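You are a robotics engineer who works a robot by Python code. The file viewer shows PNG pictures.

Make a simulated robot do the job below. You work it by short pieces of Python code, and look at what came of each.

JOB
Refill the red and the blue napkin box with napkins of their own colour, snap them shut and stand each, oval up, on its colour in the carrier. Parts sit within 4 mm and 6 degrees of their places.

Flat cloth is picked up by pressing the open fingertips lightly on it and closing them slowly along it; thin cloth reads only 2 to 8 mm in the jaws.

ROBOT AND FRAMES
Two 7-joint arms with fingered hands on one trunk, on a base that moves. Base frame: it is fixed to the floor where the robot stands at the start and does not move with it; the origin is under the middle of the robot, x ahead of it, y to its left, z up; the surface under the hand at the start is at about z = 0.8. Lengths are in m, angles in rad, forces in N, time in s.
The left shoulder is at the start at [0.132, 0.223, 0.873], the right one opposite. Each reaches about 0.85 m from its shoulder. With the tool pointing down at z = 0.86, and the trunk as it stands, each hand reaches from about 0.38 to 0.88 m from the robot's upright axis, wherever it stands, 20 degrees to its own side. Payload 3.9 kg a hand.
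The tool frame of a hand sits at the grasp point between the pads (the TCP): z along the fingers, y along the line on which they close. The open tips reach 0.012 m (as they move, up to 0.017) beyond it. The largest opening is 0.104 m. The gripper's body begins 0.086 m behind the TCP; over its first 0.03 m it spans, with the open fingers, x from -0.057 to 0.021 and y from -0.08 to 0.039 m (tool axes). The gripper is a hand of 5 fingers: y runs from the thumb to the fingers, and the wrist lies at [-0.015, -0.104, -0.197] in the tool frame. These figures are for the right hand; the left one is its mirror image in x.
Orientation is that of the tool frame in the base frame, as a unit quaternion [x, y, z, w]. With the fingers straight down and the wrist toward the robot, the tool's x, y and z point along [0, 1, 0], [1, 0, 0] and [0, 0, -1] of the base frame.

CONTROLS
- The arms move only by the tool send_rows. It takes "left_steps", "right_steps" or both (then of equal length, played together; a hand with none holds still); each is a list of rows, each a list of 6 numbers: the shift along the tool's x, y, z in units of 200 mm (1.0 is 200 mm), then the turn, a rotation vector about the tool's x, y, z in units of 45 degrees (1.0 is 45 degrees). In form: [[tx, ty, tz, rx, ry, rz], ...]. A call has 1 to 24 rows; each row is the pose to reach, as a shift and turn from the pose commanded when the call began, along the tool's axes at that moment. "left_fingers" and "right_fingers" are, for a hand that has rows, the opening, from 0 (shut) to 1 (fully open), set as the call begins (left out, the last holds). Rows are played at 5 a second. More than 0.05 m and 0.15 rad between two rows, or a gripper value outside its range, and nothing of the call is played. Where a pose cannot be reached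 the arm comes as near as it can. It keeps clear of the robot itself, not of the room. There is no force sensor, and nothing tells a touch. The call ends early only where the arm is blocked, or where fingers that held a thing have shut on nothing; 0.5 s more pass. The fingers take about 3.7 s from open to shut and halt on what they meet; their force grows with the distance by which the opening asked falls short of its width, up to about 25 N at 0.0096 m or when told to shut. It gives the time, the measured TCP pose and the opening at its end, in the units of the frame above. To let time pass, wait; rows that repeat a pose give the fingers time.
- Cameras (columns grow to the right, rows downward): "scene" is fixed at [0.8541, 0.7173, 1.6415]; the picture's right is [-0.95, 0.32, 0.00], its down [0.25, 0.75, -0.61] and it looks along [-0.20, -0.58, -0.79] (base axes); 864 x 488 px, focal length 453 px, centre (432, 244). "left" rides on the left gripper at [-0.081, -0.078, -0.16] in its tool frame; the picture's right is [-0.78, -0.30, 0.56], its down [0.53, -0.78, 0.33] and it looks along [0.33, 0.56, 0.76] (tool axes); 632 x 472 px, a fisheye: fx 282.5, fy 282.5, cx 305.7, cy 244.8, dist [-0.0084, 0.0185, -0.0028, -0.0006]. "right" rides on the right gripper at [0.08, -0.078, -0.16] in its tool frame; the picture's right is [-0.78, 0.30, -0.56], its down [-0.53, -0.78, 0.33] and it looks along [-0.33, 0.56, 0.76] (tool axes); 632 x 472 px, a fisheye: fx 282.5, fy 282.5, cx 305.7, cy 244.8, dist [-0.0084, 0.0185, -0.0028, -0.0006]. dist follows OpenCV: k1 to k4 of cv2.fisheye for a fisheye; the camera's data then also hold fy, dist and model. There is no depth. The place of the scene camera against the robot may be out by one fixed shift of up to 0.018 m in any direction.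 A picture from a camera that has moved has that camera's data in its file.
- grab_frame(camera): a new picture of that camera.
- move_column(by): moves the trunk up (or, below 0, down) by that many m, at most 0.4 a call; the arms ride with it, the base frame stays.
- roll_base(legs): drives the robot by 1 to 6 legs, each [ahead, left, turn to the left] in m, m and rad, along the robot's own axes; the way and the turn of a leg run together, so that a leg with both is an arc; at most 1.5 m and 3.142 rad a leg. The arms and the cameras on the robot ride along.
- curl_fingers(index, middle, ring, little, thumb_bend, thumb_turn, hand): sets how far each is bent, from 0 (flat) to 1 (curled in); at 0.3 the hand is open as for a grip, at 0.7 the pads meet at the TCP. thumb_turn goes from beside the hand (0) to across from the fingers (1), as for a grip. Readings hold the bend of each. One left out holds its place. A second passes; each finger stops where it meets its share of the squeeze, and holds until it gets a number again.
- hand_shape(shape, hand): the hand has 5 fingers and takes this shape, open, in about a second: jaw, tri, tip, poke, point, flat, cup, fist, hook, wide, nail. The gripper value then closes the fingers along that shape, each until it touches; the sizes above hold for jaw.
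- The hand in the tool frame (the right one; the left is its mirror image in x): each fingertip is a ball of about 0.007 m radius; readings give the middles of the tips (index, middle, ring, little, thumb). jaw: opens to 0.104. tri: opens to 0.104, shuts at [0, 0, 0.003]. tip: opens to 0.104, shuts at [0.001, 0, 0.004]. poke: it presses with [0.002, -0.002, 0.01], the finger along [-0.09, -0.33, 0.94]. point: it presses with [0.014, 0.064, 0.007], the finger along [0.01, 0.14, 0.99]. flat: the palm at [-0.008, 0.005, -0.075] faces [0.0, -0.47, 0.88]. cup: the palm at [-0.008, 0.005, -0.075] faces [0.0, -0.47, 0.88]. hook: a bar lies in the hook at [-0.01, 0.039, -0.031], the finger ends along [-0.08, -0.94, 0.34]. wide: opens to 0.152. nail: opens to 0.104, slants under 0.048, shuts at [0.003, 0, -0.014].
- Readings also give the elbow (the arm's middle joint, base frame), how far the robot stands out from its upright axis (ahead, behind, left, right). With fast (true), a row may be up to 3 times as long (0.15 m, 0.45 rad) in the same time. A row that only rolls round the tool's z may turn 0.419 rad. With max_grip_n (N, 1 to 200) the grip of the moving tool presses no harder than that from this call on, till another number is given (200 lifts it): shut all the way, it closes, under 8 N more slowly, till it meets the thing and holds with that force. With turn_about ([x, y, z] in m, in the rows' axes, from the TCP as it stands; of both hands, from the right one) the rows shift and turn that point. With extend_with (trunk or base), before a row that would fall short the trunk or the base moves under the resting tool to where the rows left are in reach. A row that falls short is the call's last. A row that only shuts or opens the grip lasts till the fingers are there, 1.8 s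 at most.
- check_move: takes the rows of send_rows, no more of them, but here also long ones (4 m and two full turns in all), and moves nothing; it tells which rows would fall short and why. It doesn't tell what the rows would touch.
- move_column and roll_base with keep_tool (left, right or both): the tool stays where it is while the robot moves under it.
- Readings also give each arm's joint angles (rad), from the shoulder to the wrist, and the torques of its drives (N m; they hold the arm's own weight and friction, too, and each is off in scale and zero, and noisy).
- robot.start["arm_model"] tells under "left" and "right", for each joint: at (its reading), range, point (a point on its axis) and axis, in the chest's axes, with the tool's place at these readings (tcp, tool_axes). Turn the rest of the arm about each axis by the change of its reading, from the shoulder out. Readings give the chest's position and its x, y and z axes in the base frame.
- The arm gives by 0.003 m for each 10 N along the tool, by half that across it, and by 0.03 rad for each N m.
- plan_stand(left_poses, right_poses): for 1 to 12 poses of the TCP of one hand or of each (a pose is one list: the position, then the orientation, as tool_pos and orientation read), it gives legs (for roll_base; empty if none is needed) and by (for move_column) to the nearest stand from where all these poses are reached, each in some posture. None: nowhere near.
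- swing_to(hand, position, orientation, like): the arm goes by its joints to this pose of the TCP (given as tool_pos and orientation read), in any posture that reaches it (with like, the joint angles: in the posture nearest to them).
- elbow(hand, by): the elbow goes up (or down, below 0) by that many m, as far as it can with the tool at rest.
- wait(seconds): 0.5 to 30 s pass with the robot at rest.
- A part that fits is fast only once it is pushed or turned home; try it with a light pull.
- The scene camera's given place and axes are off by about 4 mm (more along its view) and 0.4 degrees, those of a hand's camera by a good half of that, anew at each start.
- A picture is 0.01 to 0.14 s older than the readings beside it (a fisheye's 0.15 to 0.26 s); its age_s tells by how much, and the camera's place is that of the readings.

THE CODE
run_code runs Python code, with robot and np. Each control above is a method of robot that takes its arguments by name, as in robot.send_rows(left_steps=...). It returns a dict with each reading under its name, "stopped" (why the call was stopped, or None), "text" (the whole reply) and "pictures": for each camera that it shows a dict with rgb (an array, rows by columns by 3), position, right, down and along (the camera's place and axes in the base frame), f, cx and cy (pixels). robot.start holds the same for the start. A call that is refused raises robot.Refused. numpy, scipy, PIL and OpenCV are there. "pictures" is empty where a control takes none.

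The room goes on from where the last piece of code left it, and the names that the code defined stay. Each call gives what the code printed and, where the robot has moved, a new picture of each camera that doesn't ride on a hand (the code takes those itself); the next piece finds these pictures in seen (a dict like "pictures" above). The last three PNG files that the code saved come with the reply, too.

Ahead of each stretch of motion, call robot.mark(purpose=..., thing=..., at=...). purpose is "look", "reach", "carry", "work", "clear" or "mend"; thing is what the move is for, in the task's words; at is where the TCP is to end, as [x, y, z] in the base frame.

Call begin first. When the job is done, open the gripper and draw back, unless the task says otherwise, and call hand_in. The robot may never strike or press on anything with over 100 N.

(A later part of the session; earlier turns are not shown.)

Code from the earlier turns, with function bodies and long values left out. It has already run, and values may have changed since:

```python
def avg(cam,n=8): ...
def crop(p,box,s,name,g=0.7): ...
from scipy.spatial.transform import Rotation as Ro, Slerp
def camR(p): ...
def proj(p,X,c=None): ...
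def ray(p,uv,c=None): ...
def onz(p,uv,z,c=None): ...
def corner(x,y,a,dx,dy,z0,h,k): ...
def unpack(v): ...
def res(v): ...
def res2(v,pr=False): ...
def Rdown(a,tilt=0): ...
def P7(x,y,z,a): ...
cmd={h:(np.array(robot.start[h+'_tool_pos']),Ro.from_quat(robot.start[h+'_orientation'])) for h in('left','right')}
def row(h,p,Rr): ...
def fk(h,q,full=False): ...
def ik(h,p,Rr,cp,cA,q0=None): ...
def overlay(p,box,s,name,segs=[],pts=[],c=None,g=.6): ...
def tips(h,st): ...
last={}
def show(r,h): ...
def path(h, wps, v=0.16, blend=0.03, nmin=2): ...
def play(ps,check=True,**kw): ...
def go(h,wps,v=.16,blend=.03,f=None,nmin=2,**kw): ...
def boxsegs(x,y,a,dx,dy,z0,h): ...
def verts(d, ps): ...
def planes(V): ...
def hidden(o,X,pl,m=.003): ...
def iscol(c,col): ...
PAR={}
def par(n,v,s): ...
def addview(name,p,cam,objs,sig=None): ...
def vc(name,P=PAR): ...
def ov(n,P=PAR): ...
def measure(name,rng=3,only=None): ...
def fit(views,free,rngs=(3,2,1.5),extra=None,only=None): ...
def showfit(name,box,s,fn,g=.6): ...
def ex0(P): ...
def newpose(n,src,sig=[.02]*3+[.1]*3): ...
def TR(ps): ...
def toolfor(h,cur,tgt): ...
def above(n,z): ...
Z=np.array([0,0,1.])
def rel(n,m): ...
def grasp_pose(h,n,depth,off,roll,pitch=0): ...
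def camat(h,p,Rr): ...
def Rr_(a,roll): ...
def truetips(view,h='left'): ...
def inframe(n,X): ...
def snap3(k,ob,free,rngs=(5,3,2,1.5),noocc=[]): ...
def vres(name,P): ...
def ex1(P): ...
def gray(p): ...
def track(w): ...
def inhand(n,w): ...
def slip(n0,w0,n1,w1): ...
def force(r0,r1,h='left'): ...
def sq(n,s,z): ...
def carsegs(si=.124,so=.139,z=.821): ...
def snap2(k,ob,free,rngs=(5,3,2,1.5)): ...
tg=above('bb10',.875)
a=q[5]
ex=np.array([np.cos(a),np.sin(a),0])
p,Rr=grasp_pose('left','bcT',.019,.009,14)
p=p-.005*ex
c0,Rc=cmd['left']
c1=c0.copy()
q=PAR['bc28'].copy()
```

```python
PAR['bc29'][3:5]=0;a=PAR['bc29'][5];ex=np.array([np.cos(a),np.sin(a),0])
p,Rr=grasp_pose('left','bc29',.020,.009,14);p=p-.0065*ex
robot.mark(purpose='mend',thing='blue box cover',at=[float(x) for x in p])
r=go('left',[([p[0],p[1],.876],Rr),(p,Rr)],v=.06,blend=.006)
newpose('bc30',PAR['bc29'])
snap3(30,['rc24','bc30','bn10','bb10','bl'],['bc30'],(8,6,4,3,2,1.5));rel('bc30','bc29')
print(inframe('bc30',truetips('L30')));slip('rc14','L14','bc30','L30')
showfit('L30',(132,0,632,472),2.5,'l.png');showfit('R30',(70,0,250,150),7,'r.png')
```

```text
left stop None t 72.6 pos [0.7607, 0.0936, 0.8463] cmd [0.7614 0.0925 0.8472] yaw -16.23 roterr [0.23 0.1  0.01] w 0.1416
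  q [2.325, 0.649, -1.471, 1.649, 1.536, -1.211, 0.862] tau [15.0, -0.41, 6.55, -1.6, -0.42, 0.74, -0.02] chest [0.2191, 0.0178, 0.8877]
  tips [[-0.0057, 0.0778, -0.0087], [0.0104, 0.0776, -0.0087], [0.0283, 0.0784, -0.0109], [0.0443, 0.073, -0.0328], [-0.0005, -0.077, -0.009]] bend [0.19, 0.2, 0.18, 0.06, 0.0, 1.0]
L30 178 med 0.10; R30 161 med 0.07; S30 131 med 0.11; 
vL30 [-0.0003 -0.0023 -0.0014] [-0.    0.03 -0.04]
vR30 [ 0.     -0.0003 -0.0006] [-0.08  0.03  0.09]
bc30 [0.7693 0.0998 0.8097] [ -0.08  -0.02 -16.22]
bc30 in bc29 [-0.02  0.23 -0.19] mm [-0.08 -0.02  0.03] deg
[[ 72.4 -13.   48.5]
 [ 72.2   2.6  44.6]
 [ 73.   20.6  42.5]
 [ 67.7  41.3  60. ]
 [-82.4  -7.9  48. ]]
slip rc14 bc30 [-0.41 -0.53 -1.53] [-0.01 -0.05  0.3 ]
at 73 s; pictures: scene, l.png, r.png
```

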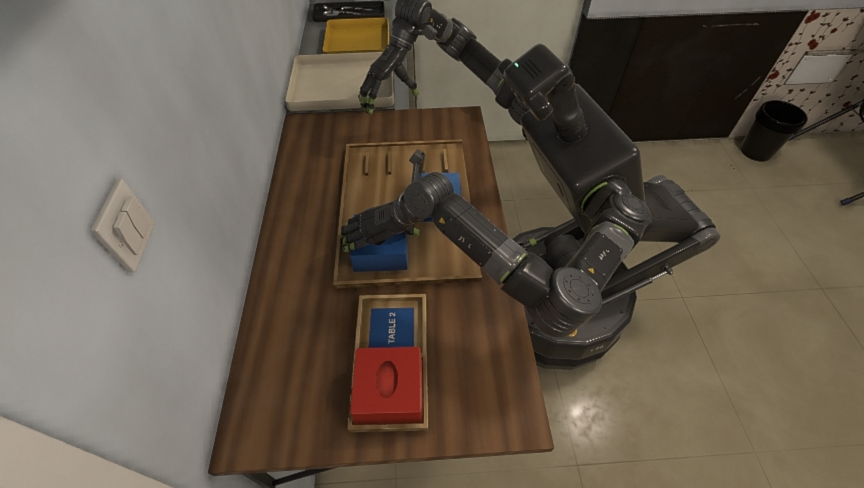

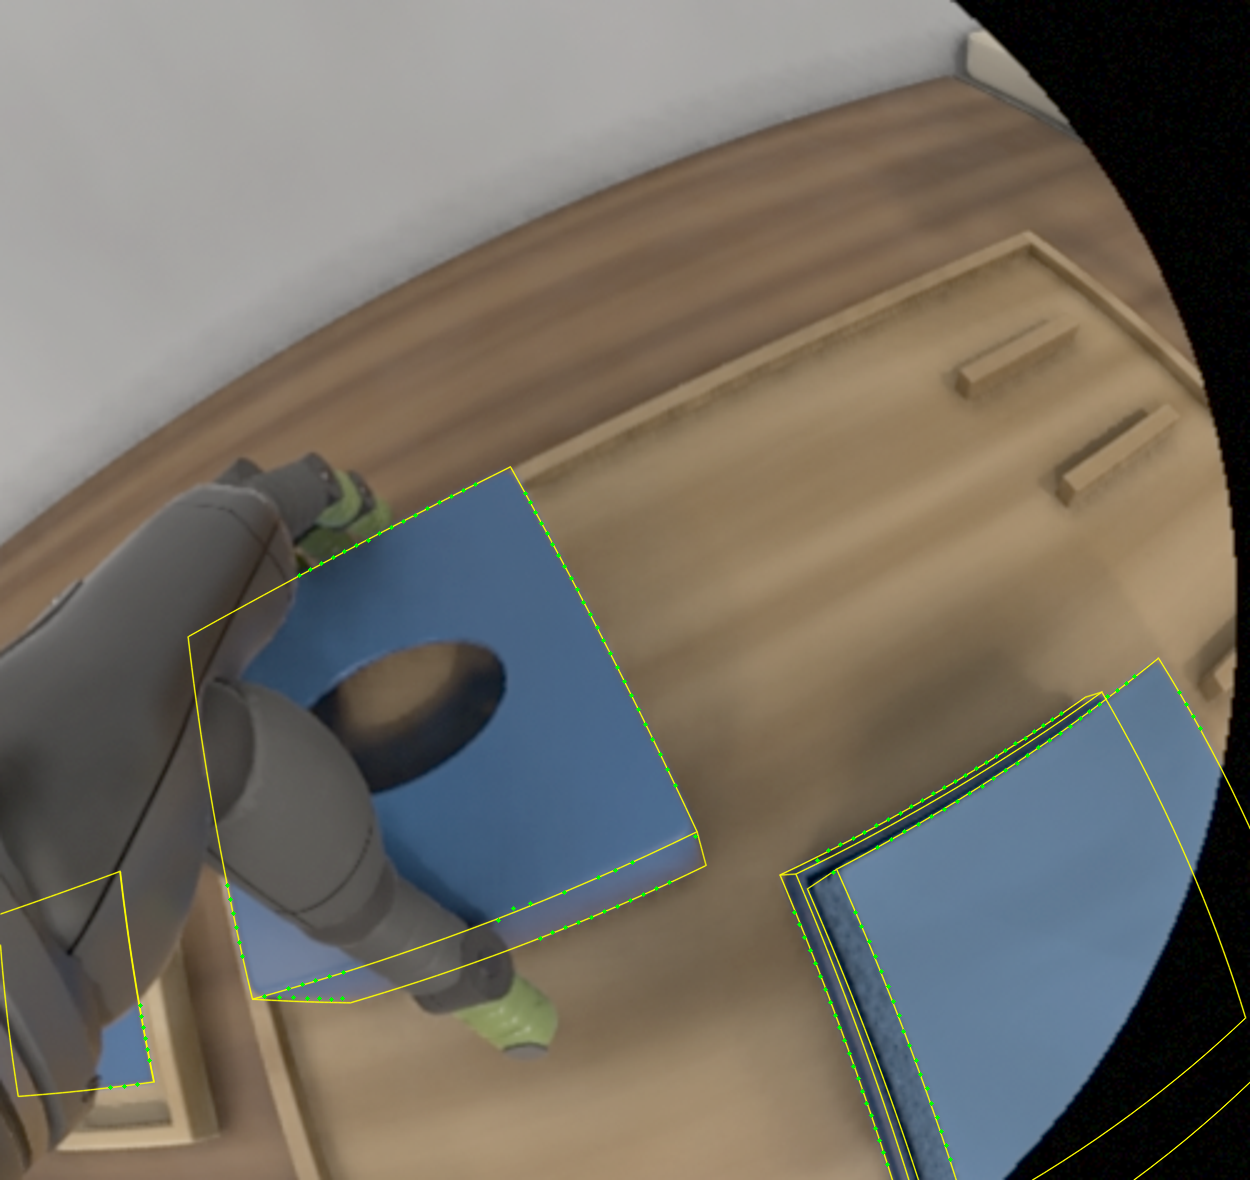

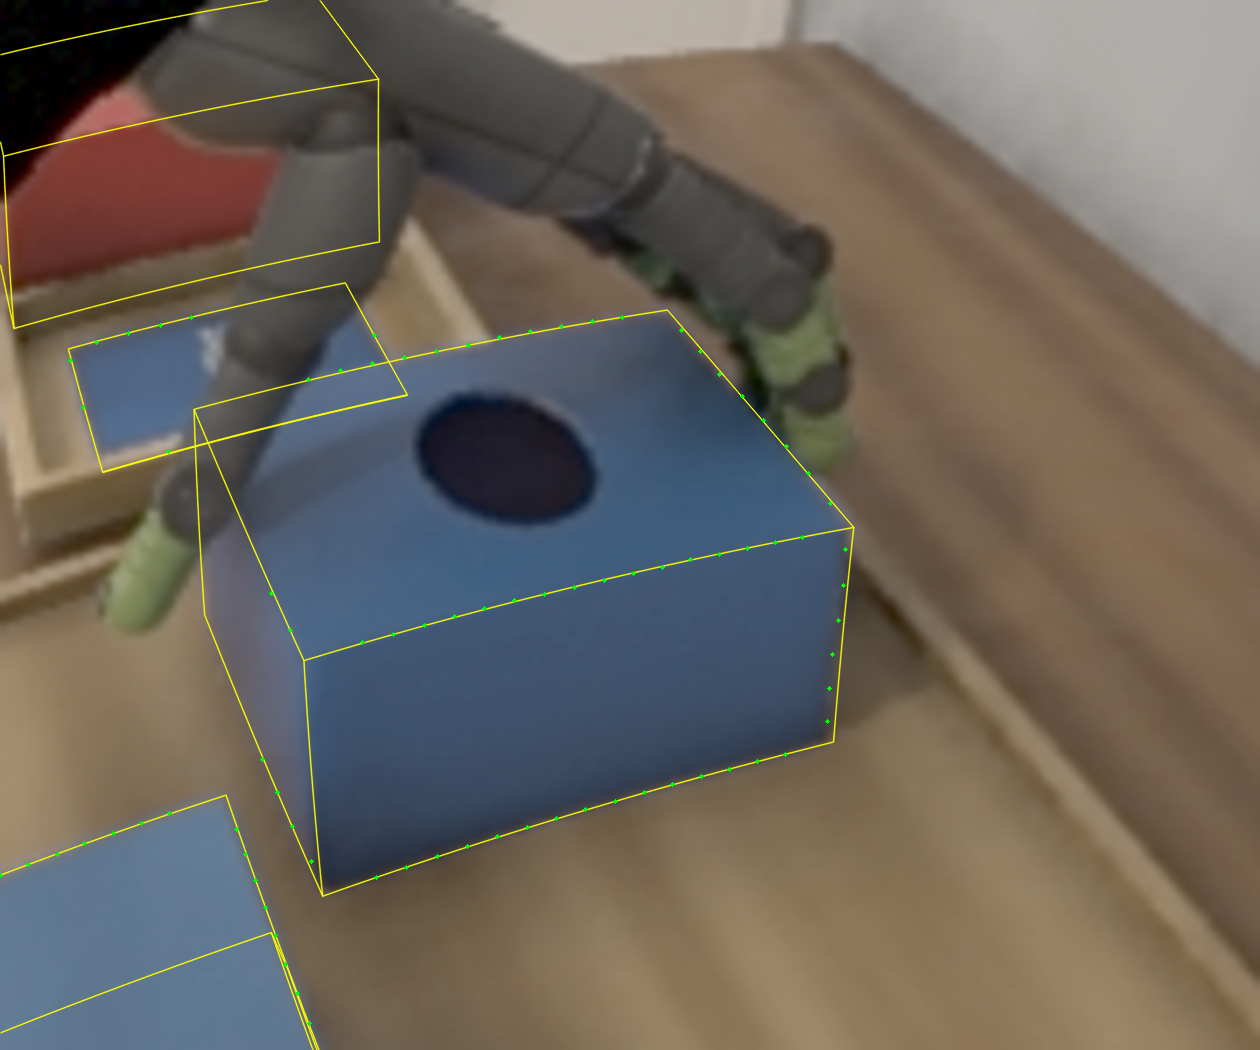

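```python
c0,Rc=cmd['left'];r30=dict(last)
r=play({'left':[(c0-d*Z-.001*ex,Rc) for d in(.0005,.001,.002,.0025,.0025)]},left_fingers=.64,max_grip_n=20);print(force(r30,r))
q=PAR['bc30'].copy();q[:3]-=.003*ex;newpose('bc31',q)
snap3(31,['rc24','bc31','bn10','bb10','bl'],['bc31'],(8,6,4,3,2,1.5));rel('bc31','bc30')
print(inframe('bc31',truetips('L31')));slip('rc15','L15','bc31','L31');slip('rc15','L15','bc26','L26')
showfit('L31',(132,0,632,472),2.5,'l.png');showfit('R31',(70,0,250,150),7,'r.png')
```

```text
left stop None t 74.0 pos [0.7606, 0.0934, 0.8465] cmd [0.7605 0.0928 0.8447] yaw -16.20 roterr [ 0.19 -0.21  0.05] w 0.1196
  q [2.323, 0.651, -1.471, 1.653, 1.531, -1.206, 0.864] tau [12.33, -1.08, 4.81, -1.16, 0.16, 0.22, -0.1] chest [0.2186, 0.0179, 0.8878]
  tips [[-0.0062, 0.068, -0.0011], [0.0111, 0.0635, 0.0007], [0.0271, 0.0627, -0.0019], [0.0428, 0.067, -0.0258], [0.0005, -0.0684, -0.0033]] bend [0.26, 0.28, 0.28, 0.17, 0.0, 0.99]
[1.4 0.6 4.5]
L31 174 med 0.11; R31 155 med 0.08; S31 132 med 0.10; 
vL31 [-0.0002 -0.0014 -0.0007] [-0.01  0.04 -0.01]
vR31 [ 0.0001 -0.0001 -0.0011] [-0.06  0.    0.08]
bc31 [0.7609 0.0998 0.8096] [ -0.04  -0.01 -15.29]
bc31 in bc30 [-8.02 -2.4  -0.07] mm [0.04 0.02 0.93] deg
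[[ 70.  -13.7  40.8]
 [ 65.7   2.7  35. ]
 [ 65.2  18.9  33.7]
 [ 69.8  39.7  53.2]
 [-66.3  -4.5  41.1]]
slip rc15 bc31 [-3.7  -1.21 -0.07] [-0.05  0.33 -0.06]
slip rc15 bc26 [-2.49  1.58  1.76] [ 1.79  0.03 -0.63]
at 74 s; pictures: scene, l.png, r.png
```

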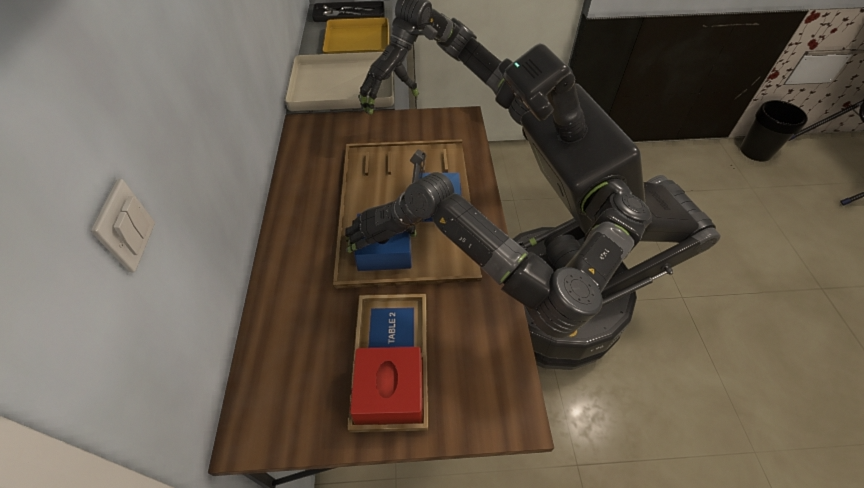

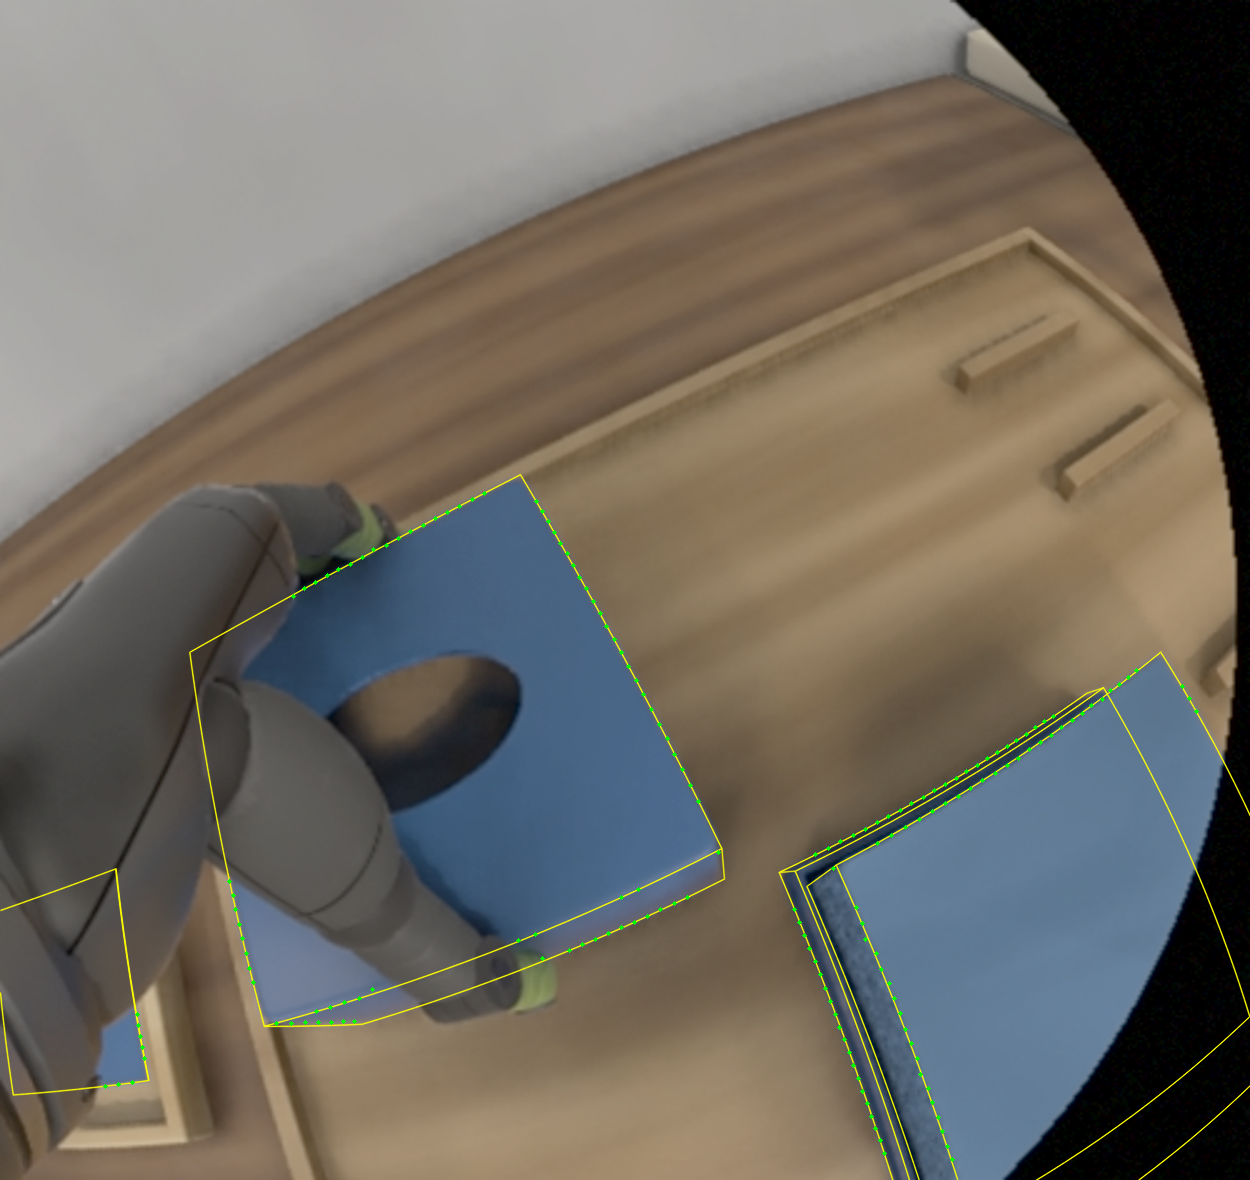

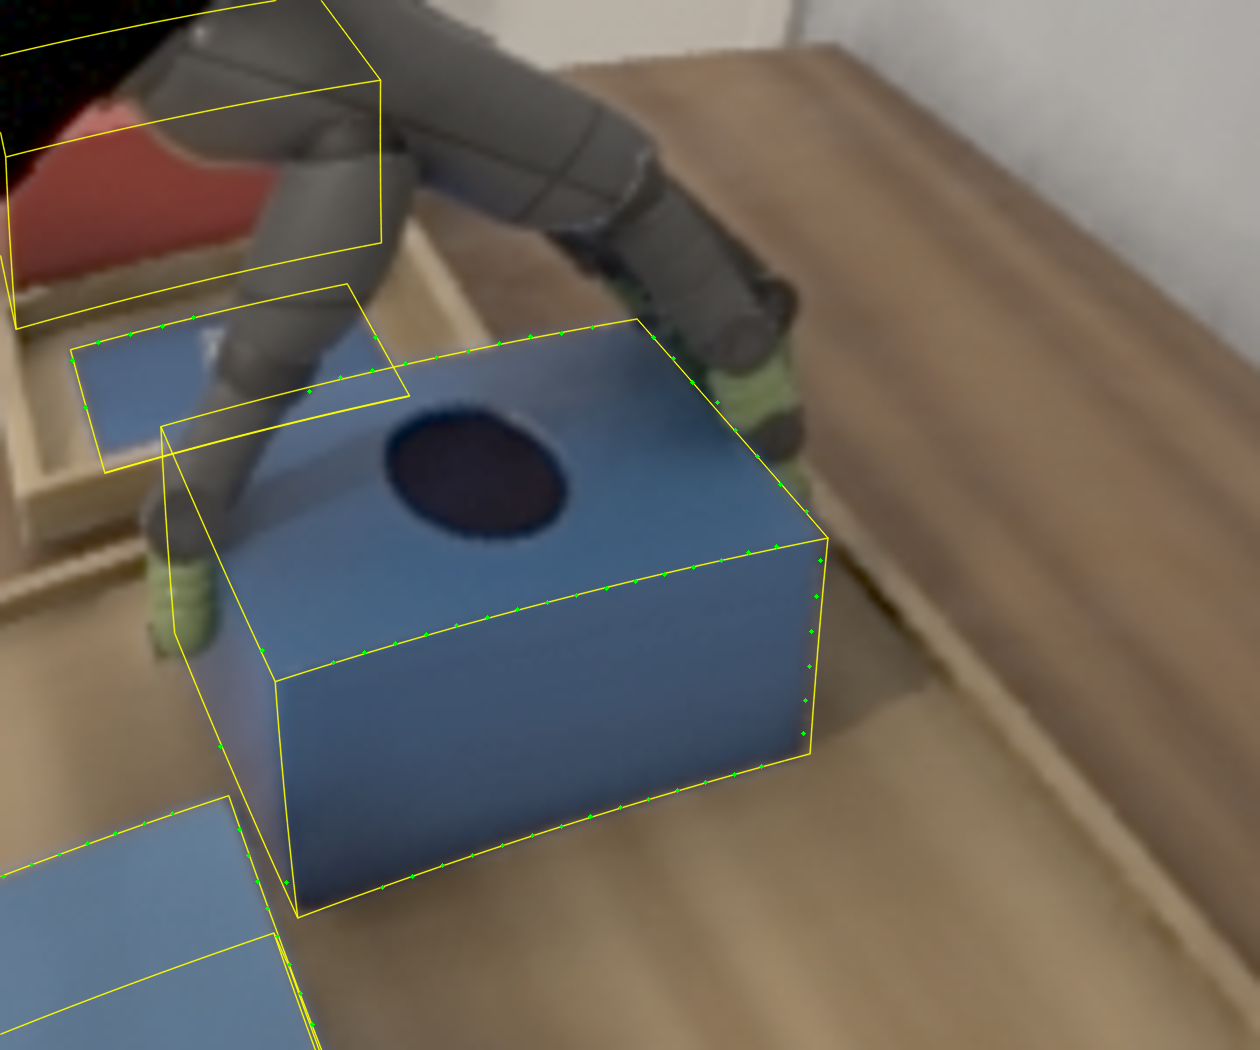

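```python
tg=above('bb10',.875);p,Rr=toolfor('left',PAR['bc31'],tg)
robot.mark(purpose='carry',thing='blue box cover',at=[float(x) for x in p-.06*Z])
c0,Rc=cmd['left']
r=go('left',[(c0+.018*Z,Rc)],v=.05)
q=PAR['bc31'].copy();q[2]+=.015;newpose('bc32',q,[.02]*3+[.2]*3)
snap3(32,['rc24','bc32','bn10','bb10','bl'],['bc32'],(8,6,4,3,2,1.5));rel('bc32','bc31');slip('bc31','L31','bc32','L32')
print(inframe('bc32',truetips('L32')))
showfit('L32',(132,0,632,472),2.5,'l.png');showfit('R32',(70,0,250,150),7,'r.png')
```

```text
left stop None t 75.1 pos [0.7581, 0.0922, 0.863] cmd [0.7605 0.0928 0.8627] yaw -16.15 roterr [0.33 0.18 0.09] w 0.1175
  q [2.344, 0.639, -1.452, 1.628, 1.557, -1.243, 0.853] tau [16.01, -0.48, 6.98, -1.58, -0.32, 0.67, -0.04] chest [0.2193, 0.0178, 0.8876]
  tips [[-0.0058, 0.0648, -0.0014], [0.0114, 0.0624, 0.0004], [0.0281, 0.0623, -0.0018], [0.0426, 0.0654, -0.0256], [-0.0018, -0.0656, -0.0021]] bend [0.27, 0.28, 0.28, 0.18, 0.08, 0.97]
L32 188 med 0.10; R32 163 med 0.10; S32 128 med 0.12; 
vL32 [ 0.0006 -0.0009  0.0017] [ 0.05  0.06 -0.02]
vR32 [-0.     -0.     -0.0013] [-0.03  0.01  0.08]
bc32 [0.7592 0.1008 0.8219] [  2.99   1.96 -14.44]
bc32 in bc31 [-1.85  0.52 12.29] mm [3.04 1.97 0.85] deg
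slip bc31 bc32 [-0.9   1.89 -2.88] [3.02 1.71 0.83]
[[ 65.6 -14.5  45.5]
 [ 63.9   1.5  38.7]
 [ 64.4  18.1  36. ]
 [ 67.5  38.7  54.7]
 [-64.5  -6.8  40.9]]
at 75 s; pictures: scene, l.png, r.png
```

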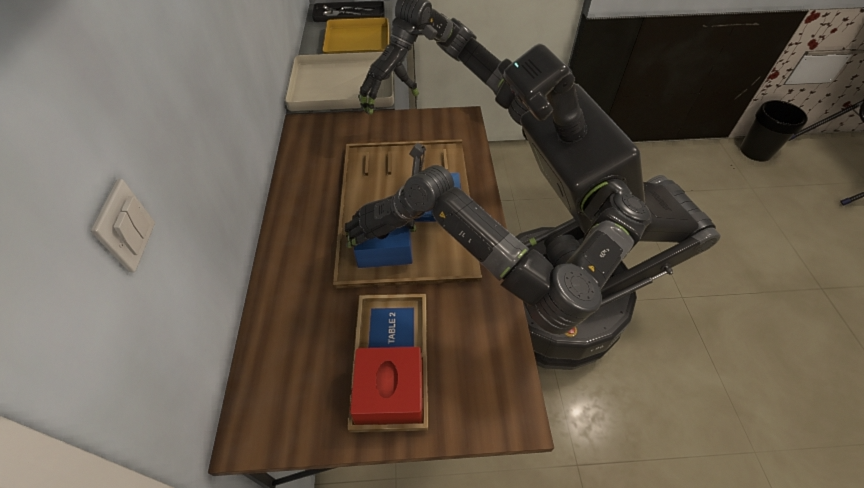

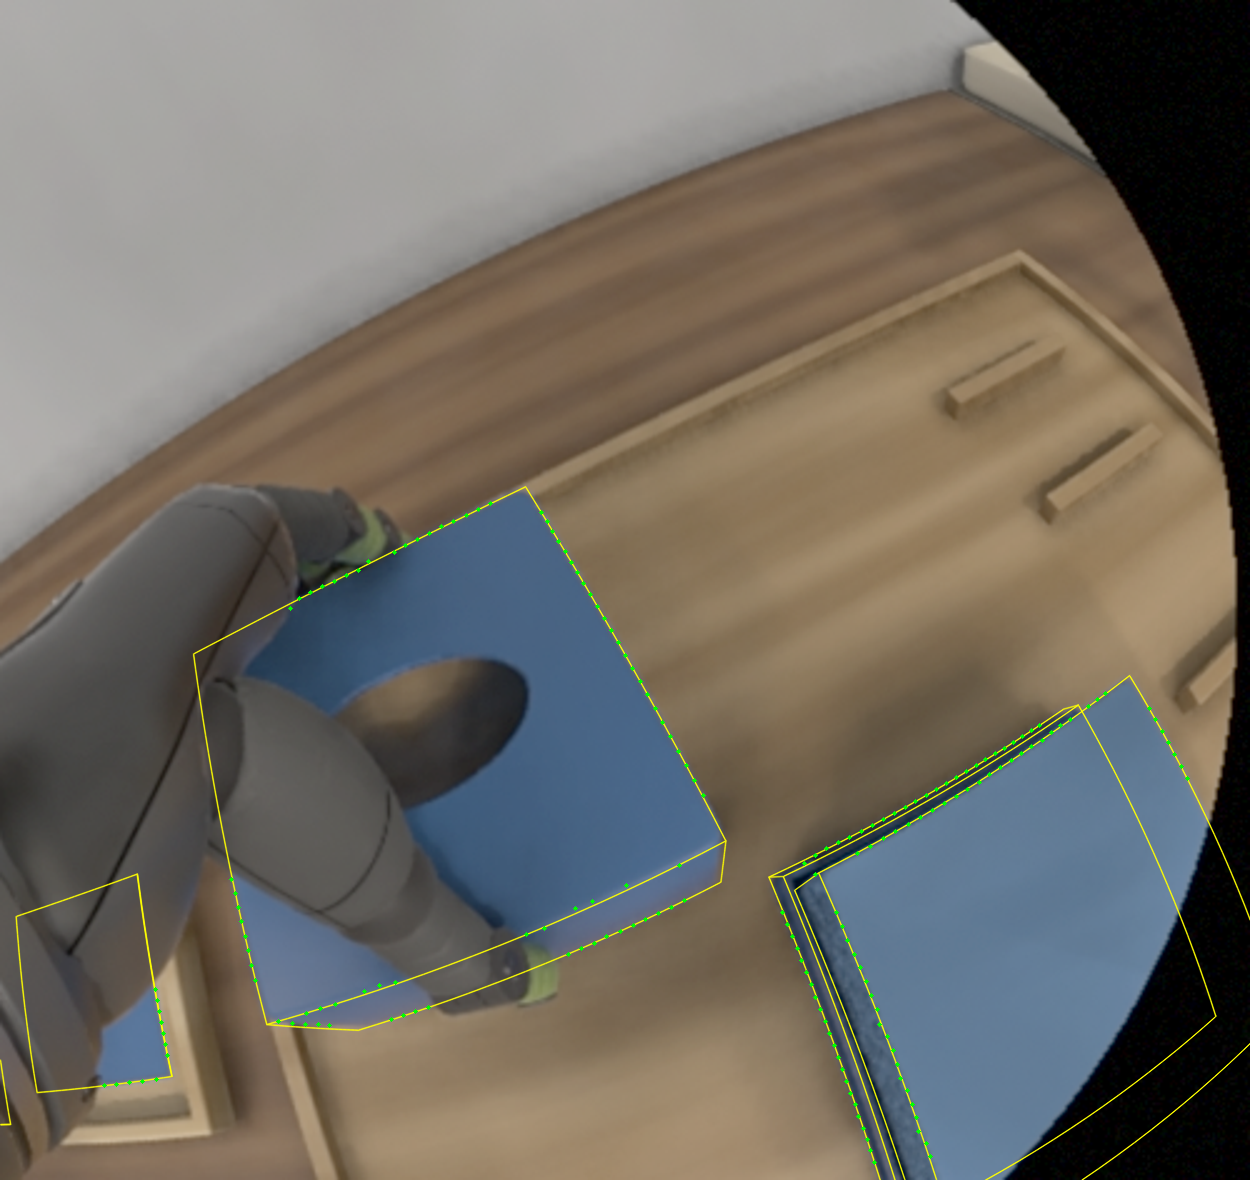

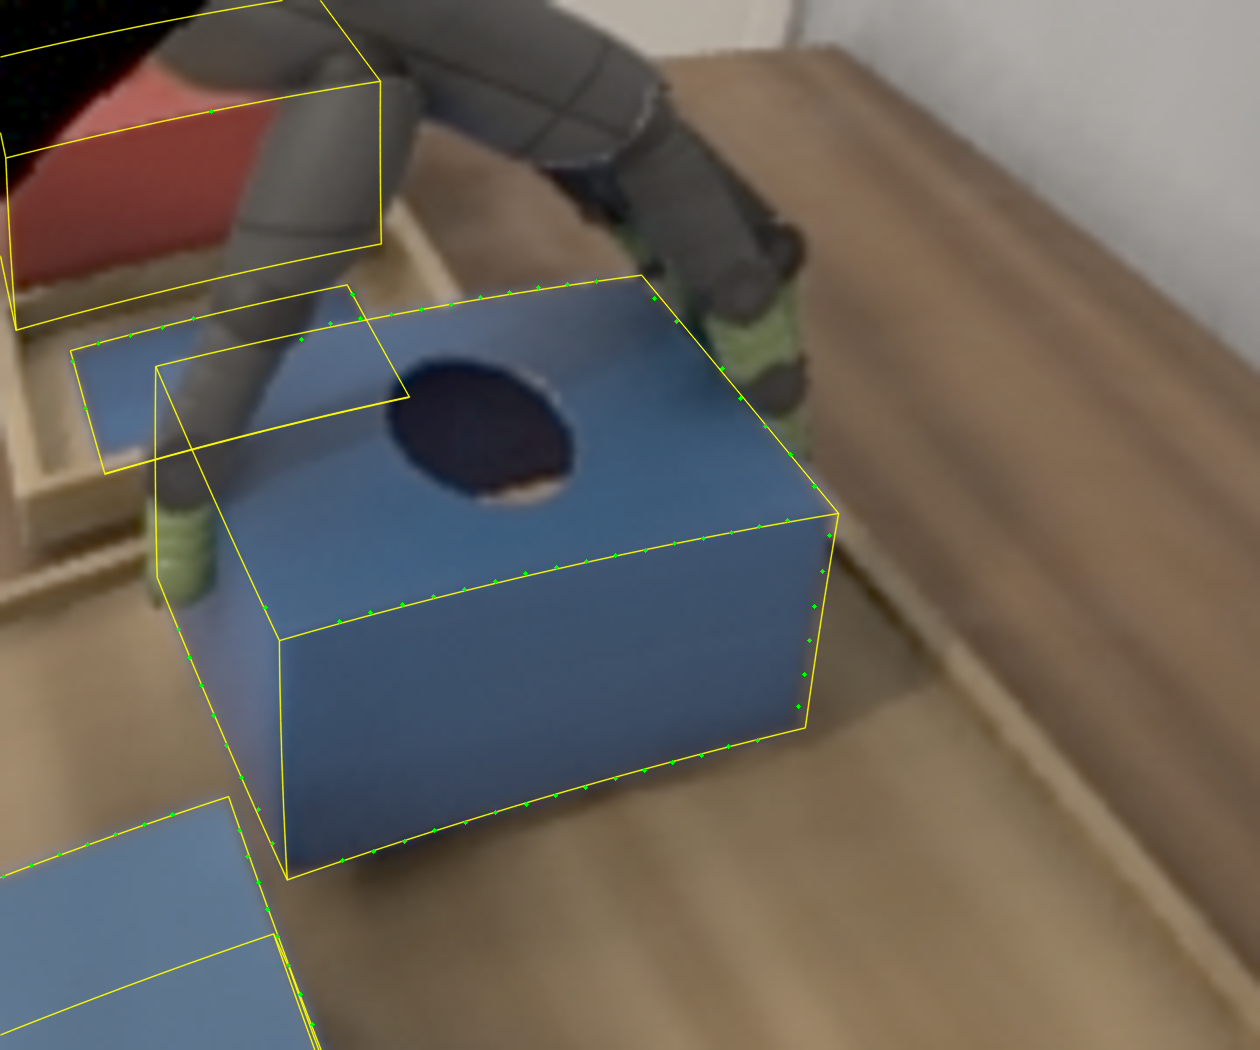

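```python
tg=above('bb10',.874);p,Rr=toolfor('left',PAR['bc32'],tg)
c0,Rc=cmd['left']
r=go('left',[(c0+.07*Z,Slerp([0,1],Ro.concatenate([Rc,Rr]))(.5)),(p+.016*Z,Rr),(p,Rr)],v=.15,blend=.025)
newpose('bc33',tg,[.02]*3+[.2]*3)
snap3(33,['rc24','bc33','bn10','bb10','bl'],['bc33'],(8,6,4,3,2,1.5))
fit(['L33','R33','S33'],['vL33','vR33','bc33'],rngs=(2,1.5),extra=track('R33'));rel('bc33','bb10');slip('bc32','L32','bc33','L33')
print(inframe('bc33',truetips('L33')))
showfit('L33',(132,0,632,472),2.5,'l.png');showfit('R33',(0,20,240,270),5,'r.png');showfit('S33',(380,130,500,250),8,'a.png')
```

```text
left stop None t 78.0 pos [0.5997, 0.0019, 0.9161] cmd [0.6013 0.0012 0.9152] yaw -20.08 roterr [0.46 0.12 0.14] w 0.1149
  q [2.529, 0.555, -1.342, 2.002, 1.632, -1.326, 1.319] tau [11.76, 0.07, 5.46, -3.97, -0.67, 0.58, -0.08] chest [0.2177, 0.0205, 0.8901]
  tips [[-0.0073, 0.0639, 0.0005], [0.0105, 0.0629, 0.0016], [0.0269, 0.0633, -0.001], [0.0418, 0.0629, -0.0239], [0.002, -0.0664, -0.0019]] bend [0.28, 0.28, 0.28, 0.23, 0.12, 0.98]
L33 93 med 0.10; R33 118 med 0.06; S33 126 med 0.11; 
vL33 [ 0.0001 -0.0007 -0.0002] [ 0.04  0.01 -0.02]
vR33 [-0.0006 -0.0003  0.0002] [-0.    0.01  0.09]
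bc33 [0.5996 0.0042 0.8739] [ -3.92  -0.11 -18.62]
R33 flow [ 0.115  -0.4313] 30 60
L33 92 med 0.10; R33 124 med 0.09; S33 124 med 0.11; 
vL33 [ 0.0001 -0.001  -0.0007] [ 0.05  0.02 -0.01]
vR33 [-0.0003 -0.0005 -0.0006] [-0.08  0.    0.11]
bc33 [0.5994 0.004  0.8746] [ -3.98  -0.07 -18.65]
bc33 in bb10 [-0.95 -3.18 64.42] mm [-4.   -0.07 -0.14] deg
slip bc32 bc33 [ 0.48 -3.73 -1.77] [-4.13 -0.29 -0.33]
[[ 65.  -14.5  45.2]
 [ 64.6   2.6  40.3]
 [ 65.5  19.2  39.2]
 [ 65.1  38.7  58.3]
 [-64.9  -1.4  41.8]]
at 78 s; pictures: scene, l.png, r.png, a.png
```

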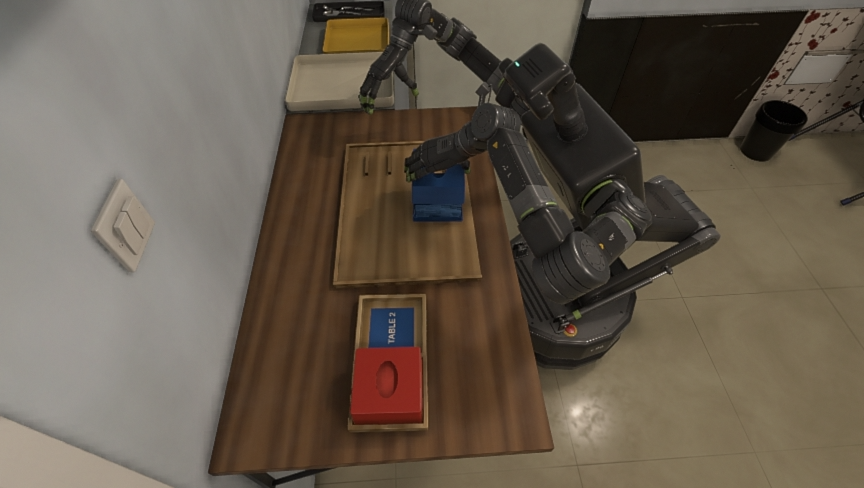

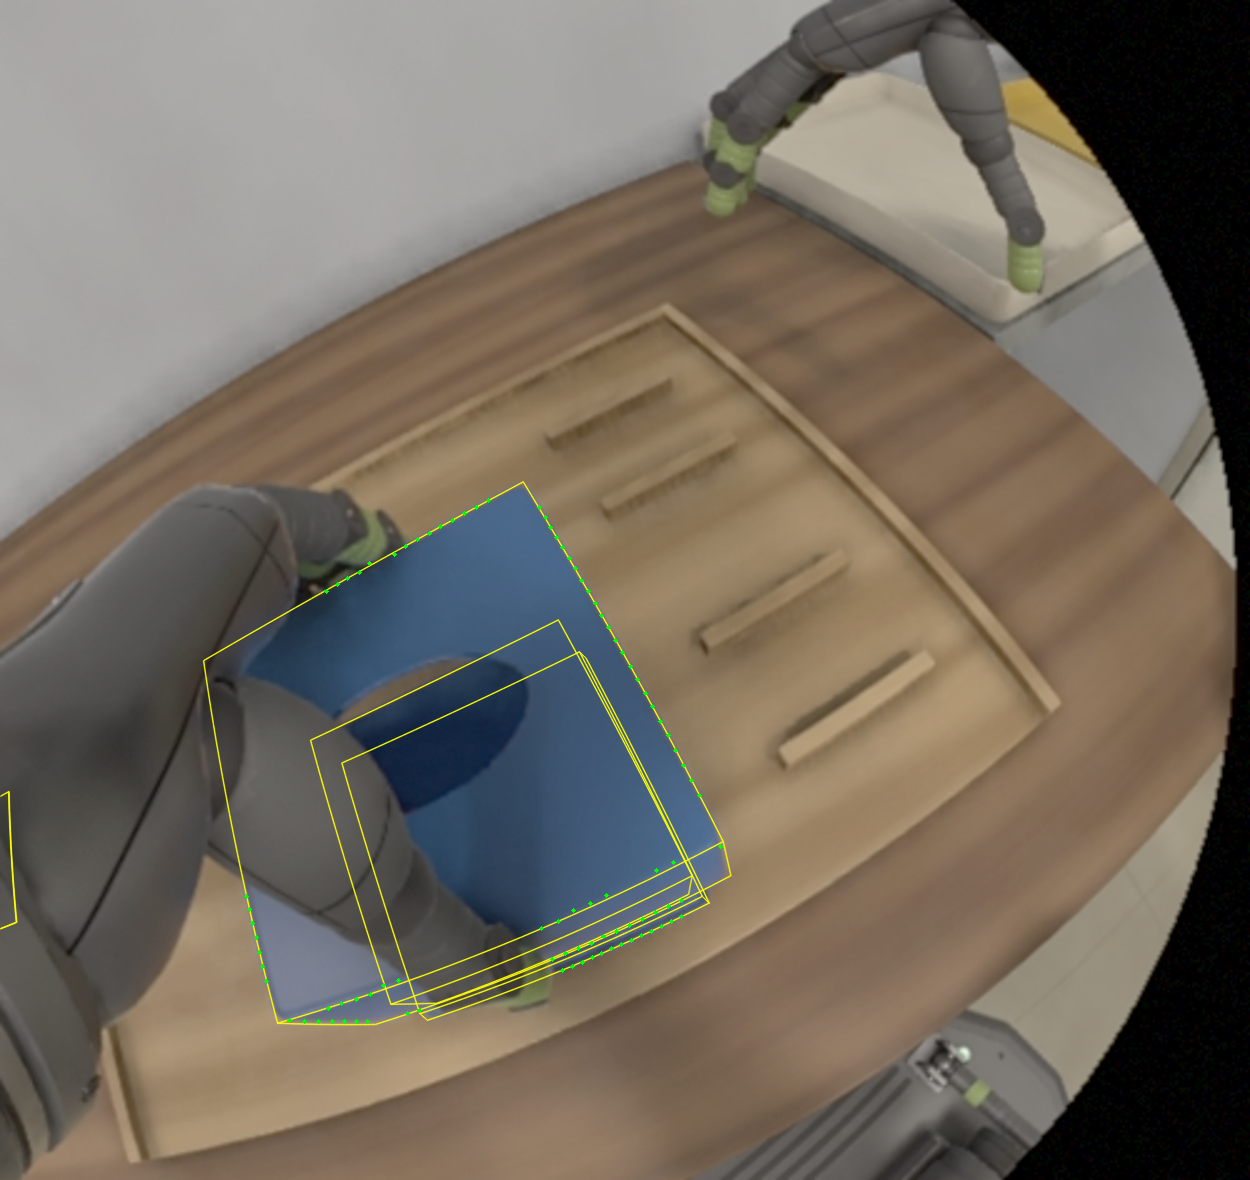

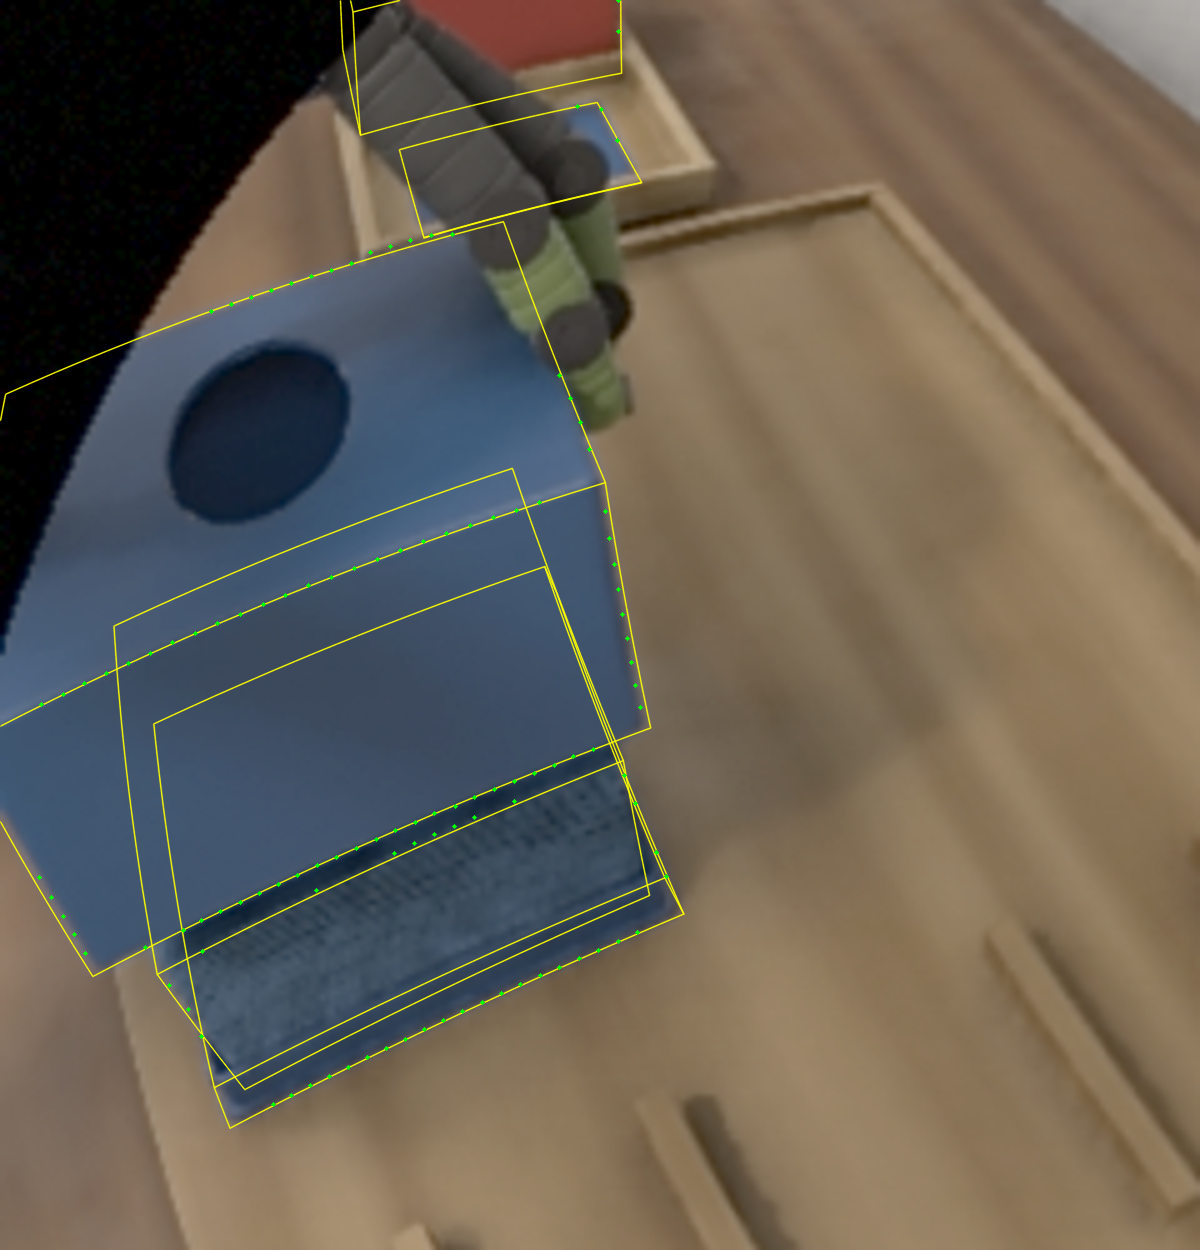

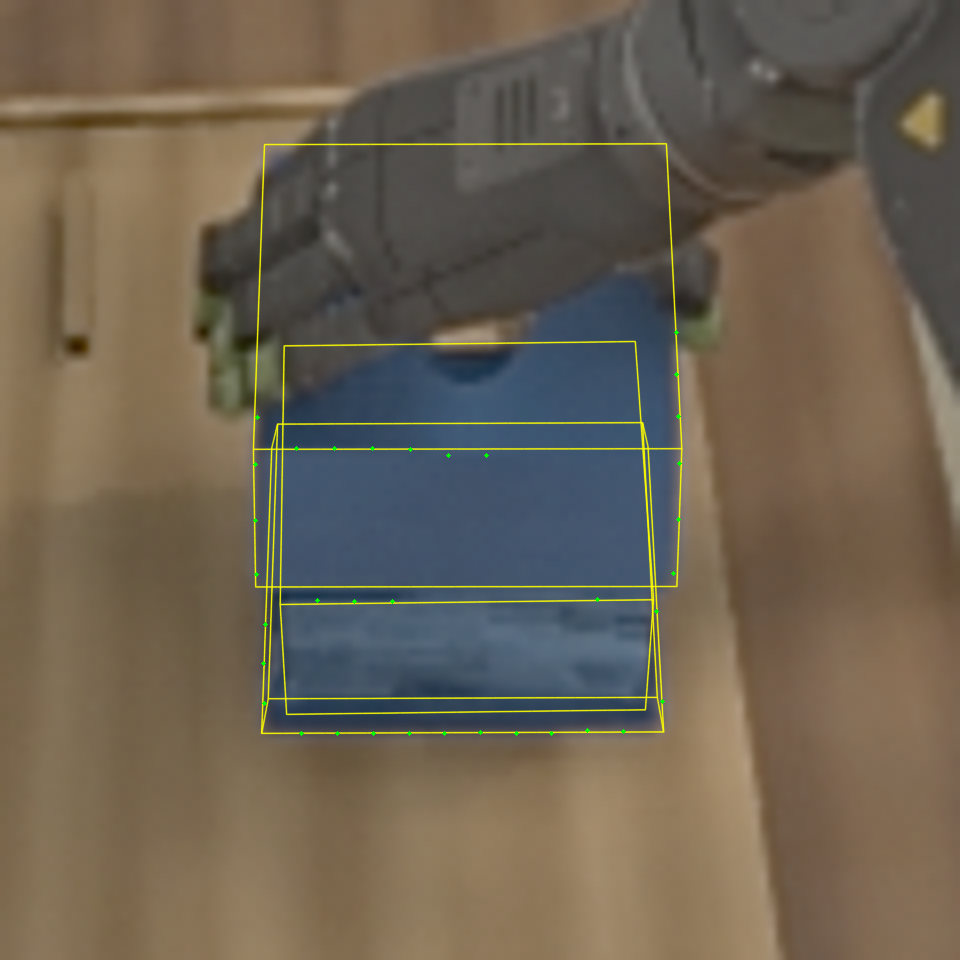

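```python
tg=above('bb10',.828);p,Rr=toolfor('left',PAR['bc33'],tg)
r=play({'left':[(p+d*Z,Rr) for d in(.044,.039,.030,.019,.009,.003,0)]})
newpose('bc34',tg,[.02]*3+[.2]*3)
snap3(34,['rc24','bc34','bb10','bl'],['bc34'],(6,4,3,2,1.5))
fit(['L34','R34','S34'],['vL34','vR34','bc34'],rngs=(2,1.5),extra=track('R34'));rel('bc34','bb10');slip('bc33','L33','bc34','L34')
print(inframe('bc34',truetips('L34')))
showfit('L34',(132,0,632,472),2.5,'l.png');showfit('R34',(0,20,240,270),5,'r.png');showfit('S34',(380,130,500,250),8,'a.png')
```

```text
left stop None t 79.9 pos [0.601, 0.0003, 0.8678] cmd [0.6024 0.0012 0.8684] yaw -20.13 roterr [0.2  0.1  0.08] w 0.115
  q [2.494, 0.538, -1.419, 2.084, 1.524, -1.307, 1.375] tau [11.55, -0.23, 5.04, -3.1, -0.69, 0.41, 0.06] chest [0.2191, 0.018, 0.8896]
  tips [[-0.0058, 0.0641, -0.0003], [0.0106, 0.0624, 0.0019], [0.0279, 0.0612, -0.0012], [0.0432, 0.06, -0.0207], [-0.0018, -0.0664, -0.0026]] bend [0.28, 0.29, 0.29, 0.25, 0.14, 0.96]
L34 74 med 0.08; R34 122 med 0.08; S34 119 med 0.11; 
vL34 [-0.0013 -0.0006 -0.0005] [ 0.02 -0.05 -0.  ]
vR34 [-0.0004 -0.0002  0.0003] [0.02 0.   0.08]
bc34 [0.6002 0.0024 0.8278] [ -3.06   0.65 -17.17]
R34 flow [-0.0242 -0.7811] 34 60
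L34 73 med 0.08; R34 124 med 0.09; S34 119 med 0.11; 
vL34 [-0.0012 -0.0008 -0.0011] [ 0.02 -0.05  0.01]
vR34 [-0.0001 -0.0002 -0.0006] [-0.07  0.01  0.11]
bc34 [0.5997 0.0022 0.8283] [ -3.12   0.71 -17.21]
bc34 in bb10 [-0.02 -4.84 18.2 ] mm [-3.14  0.71  1.3 ] deg
slip bc33 bc34 [-1.1  -4.01  0.45] [-3.06  0.95  1.54]
[[ 65.3 -12.1  45. ]
 [ 64.7   3.7  40. ]
 [ 64.4  21.3  40.1]
 [ 63.5  39.7  56.7]
 [-64.7  -0.9  41.3]]
at 80 s; pictures: scene, l.png, r.png, a.png
```

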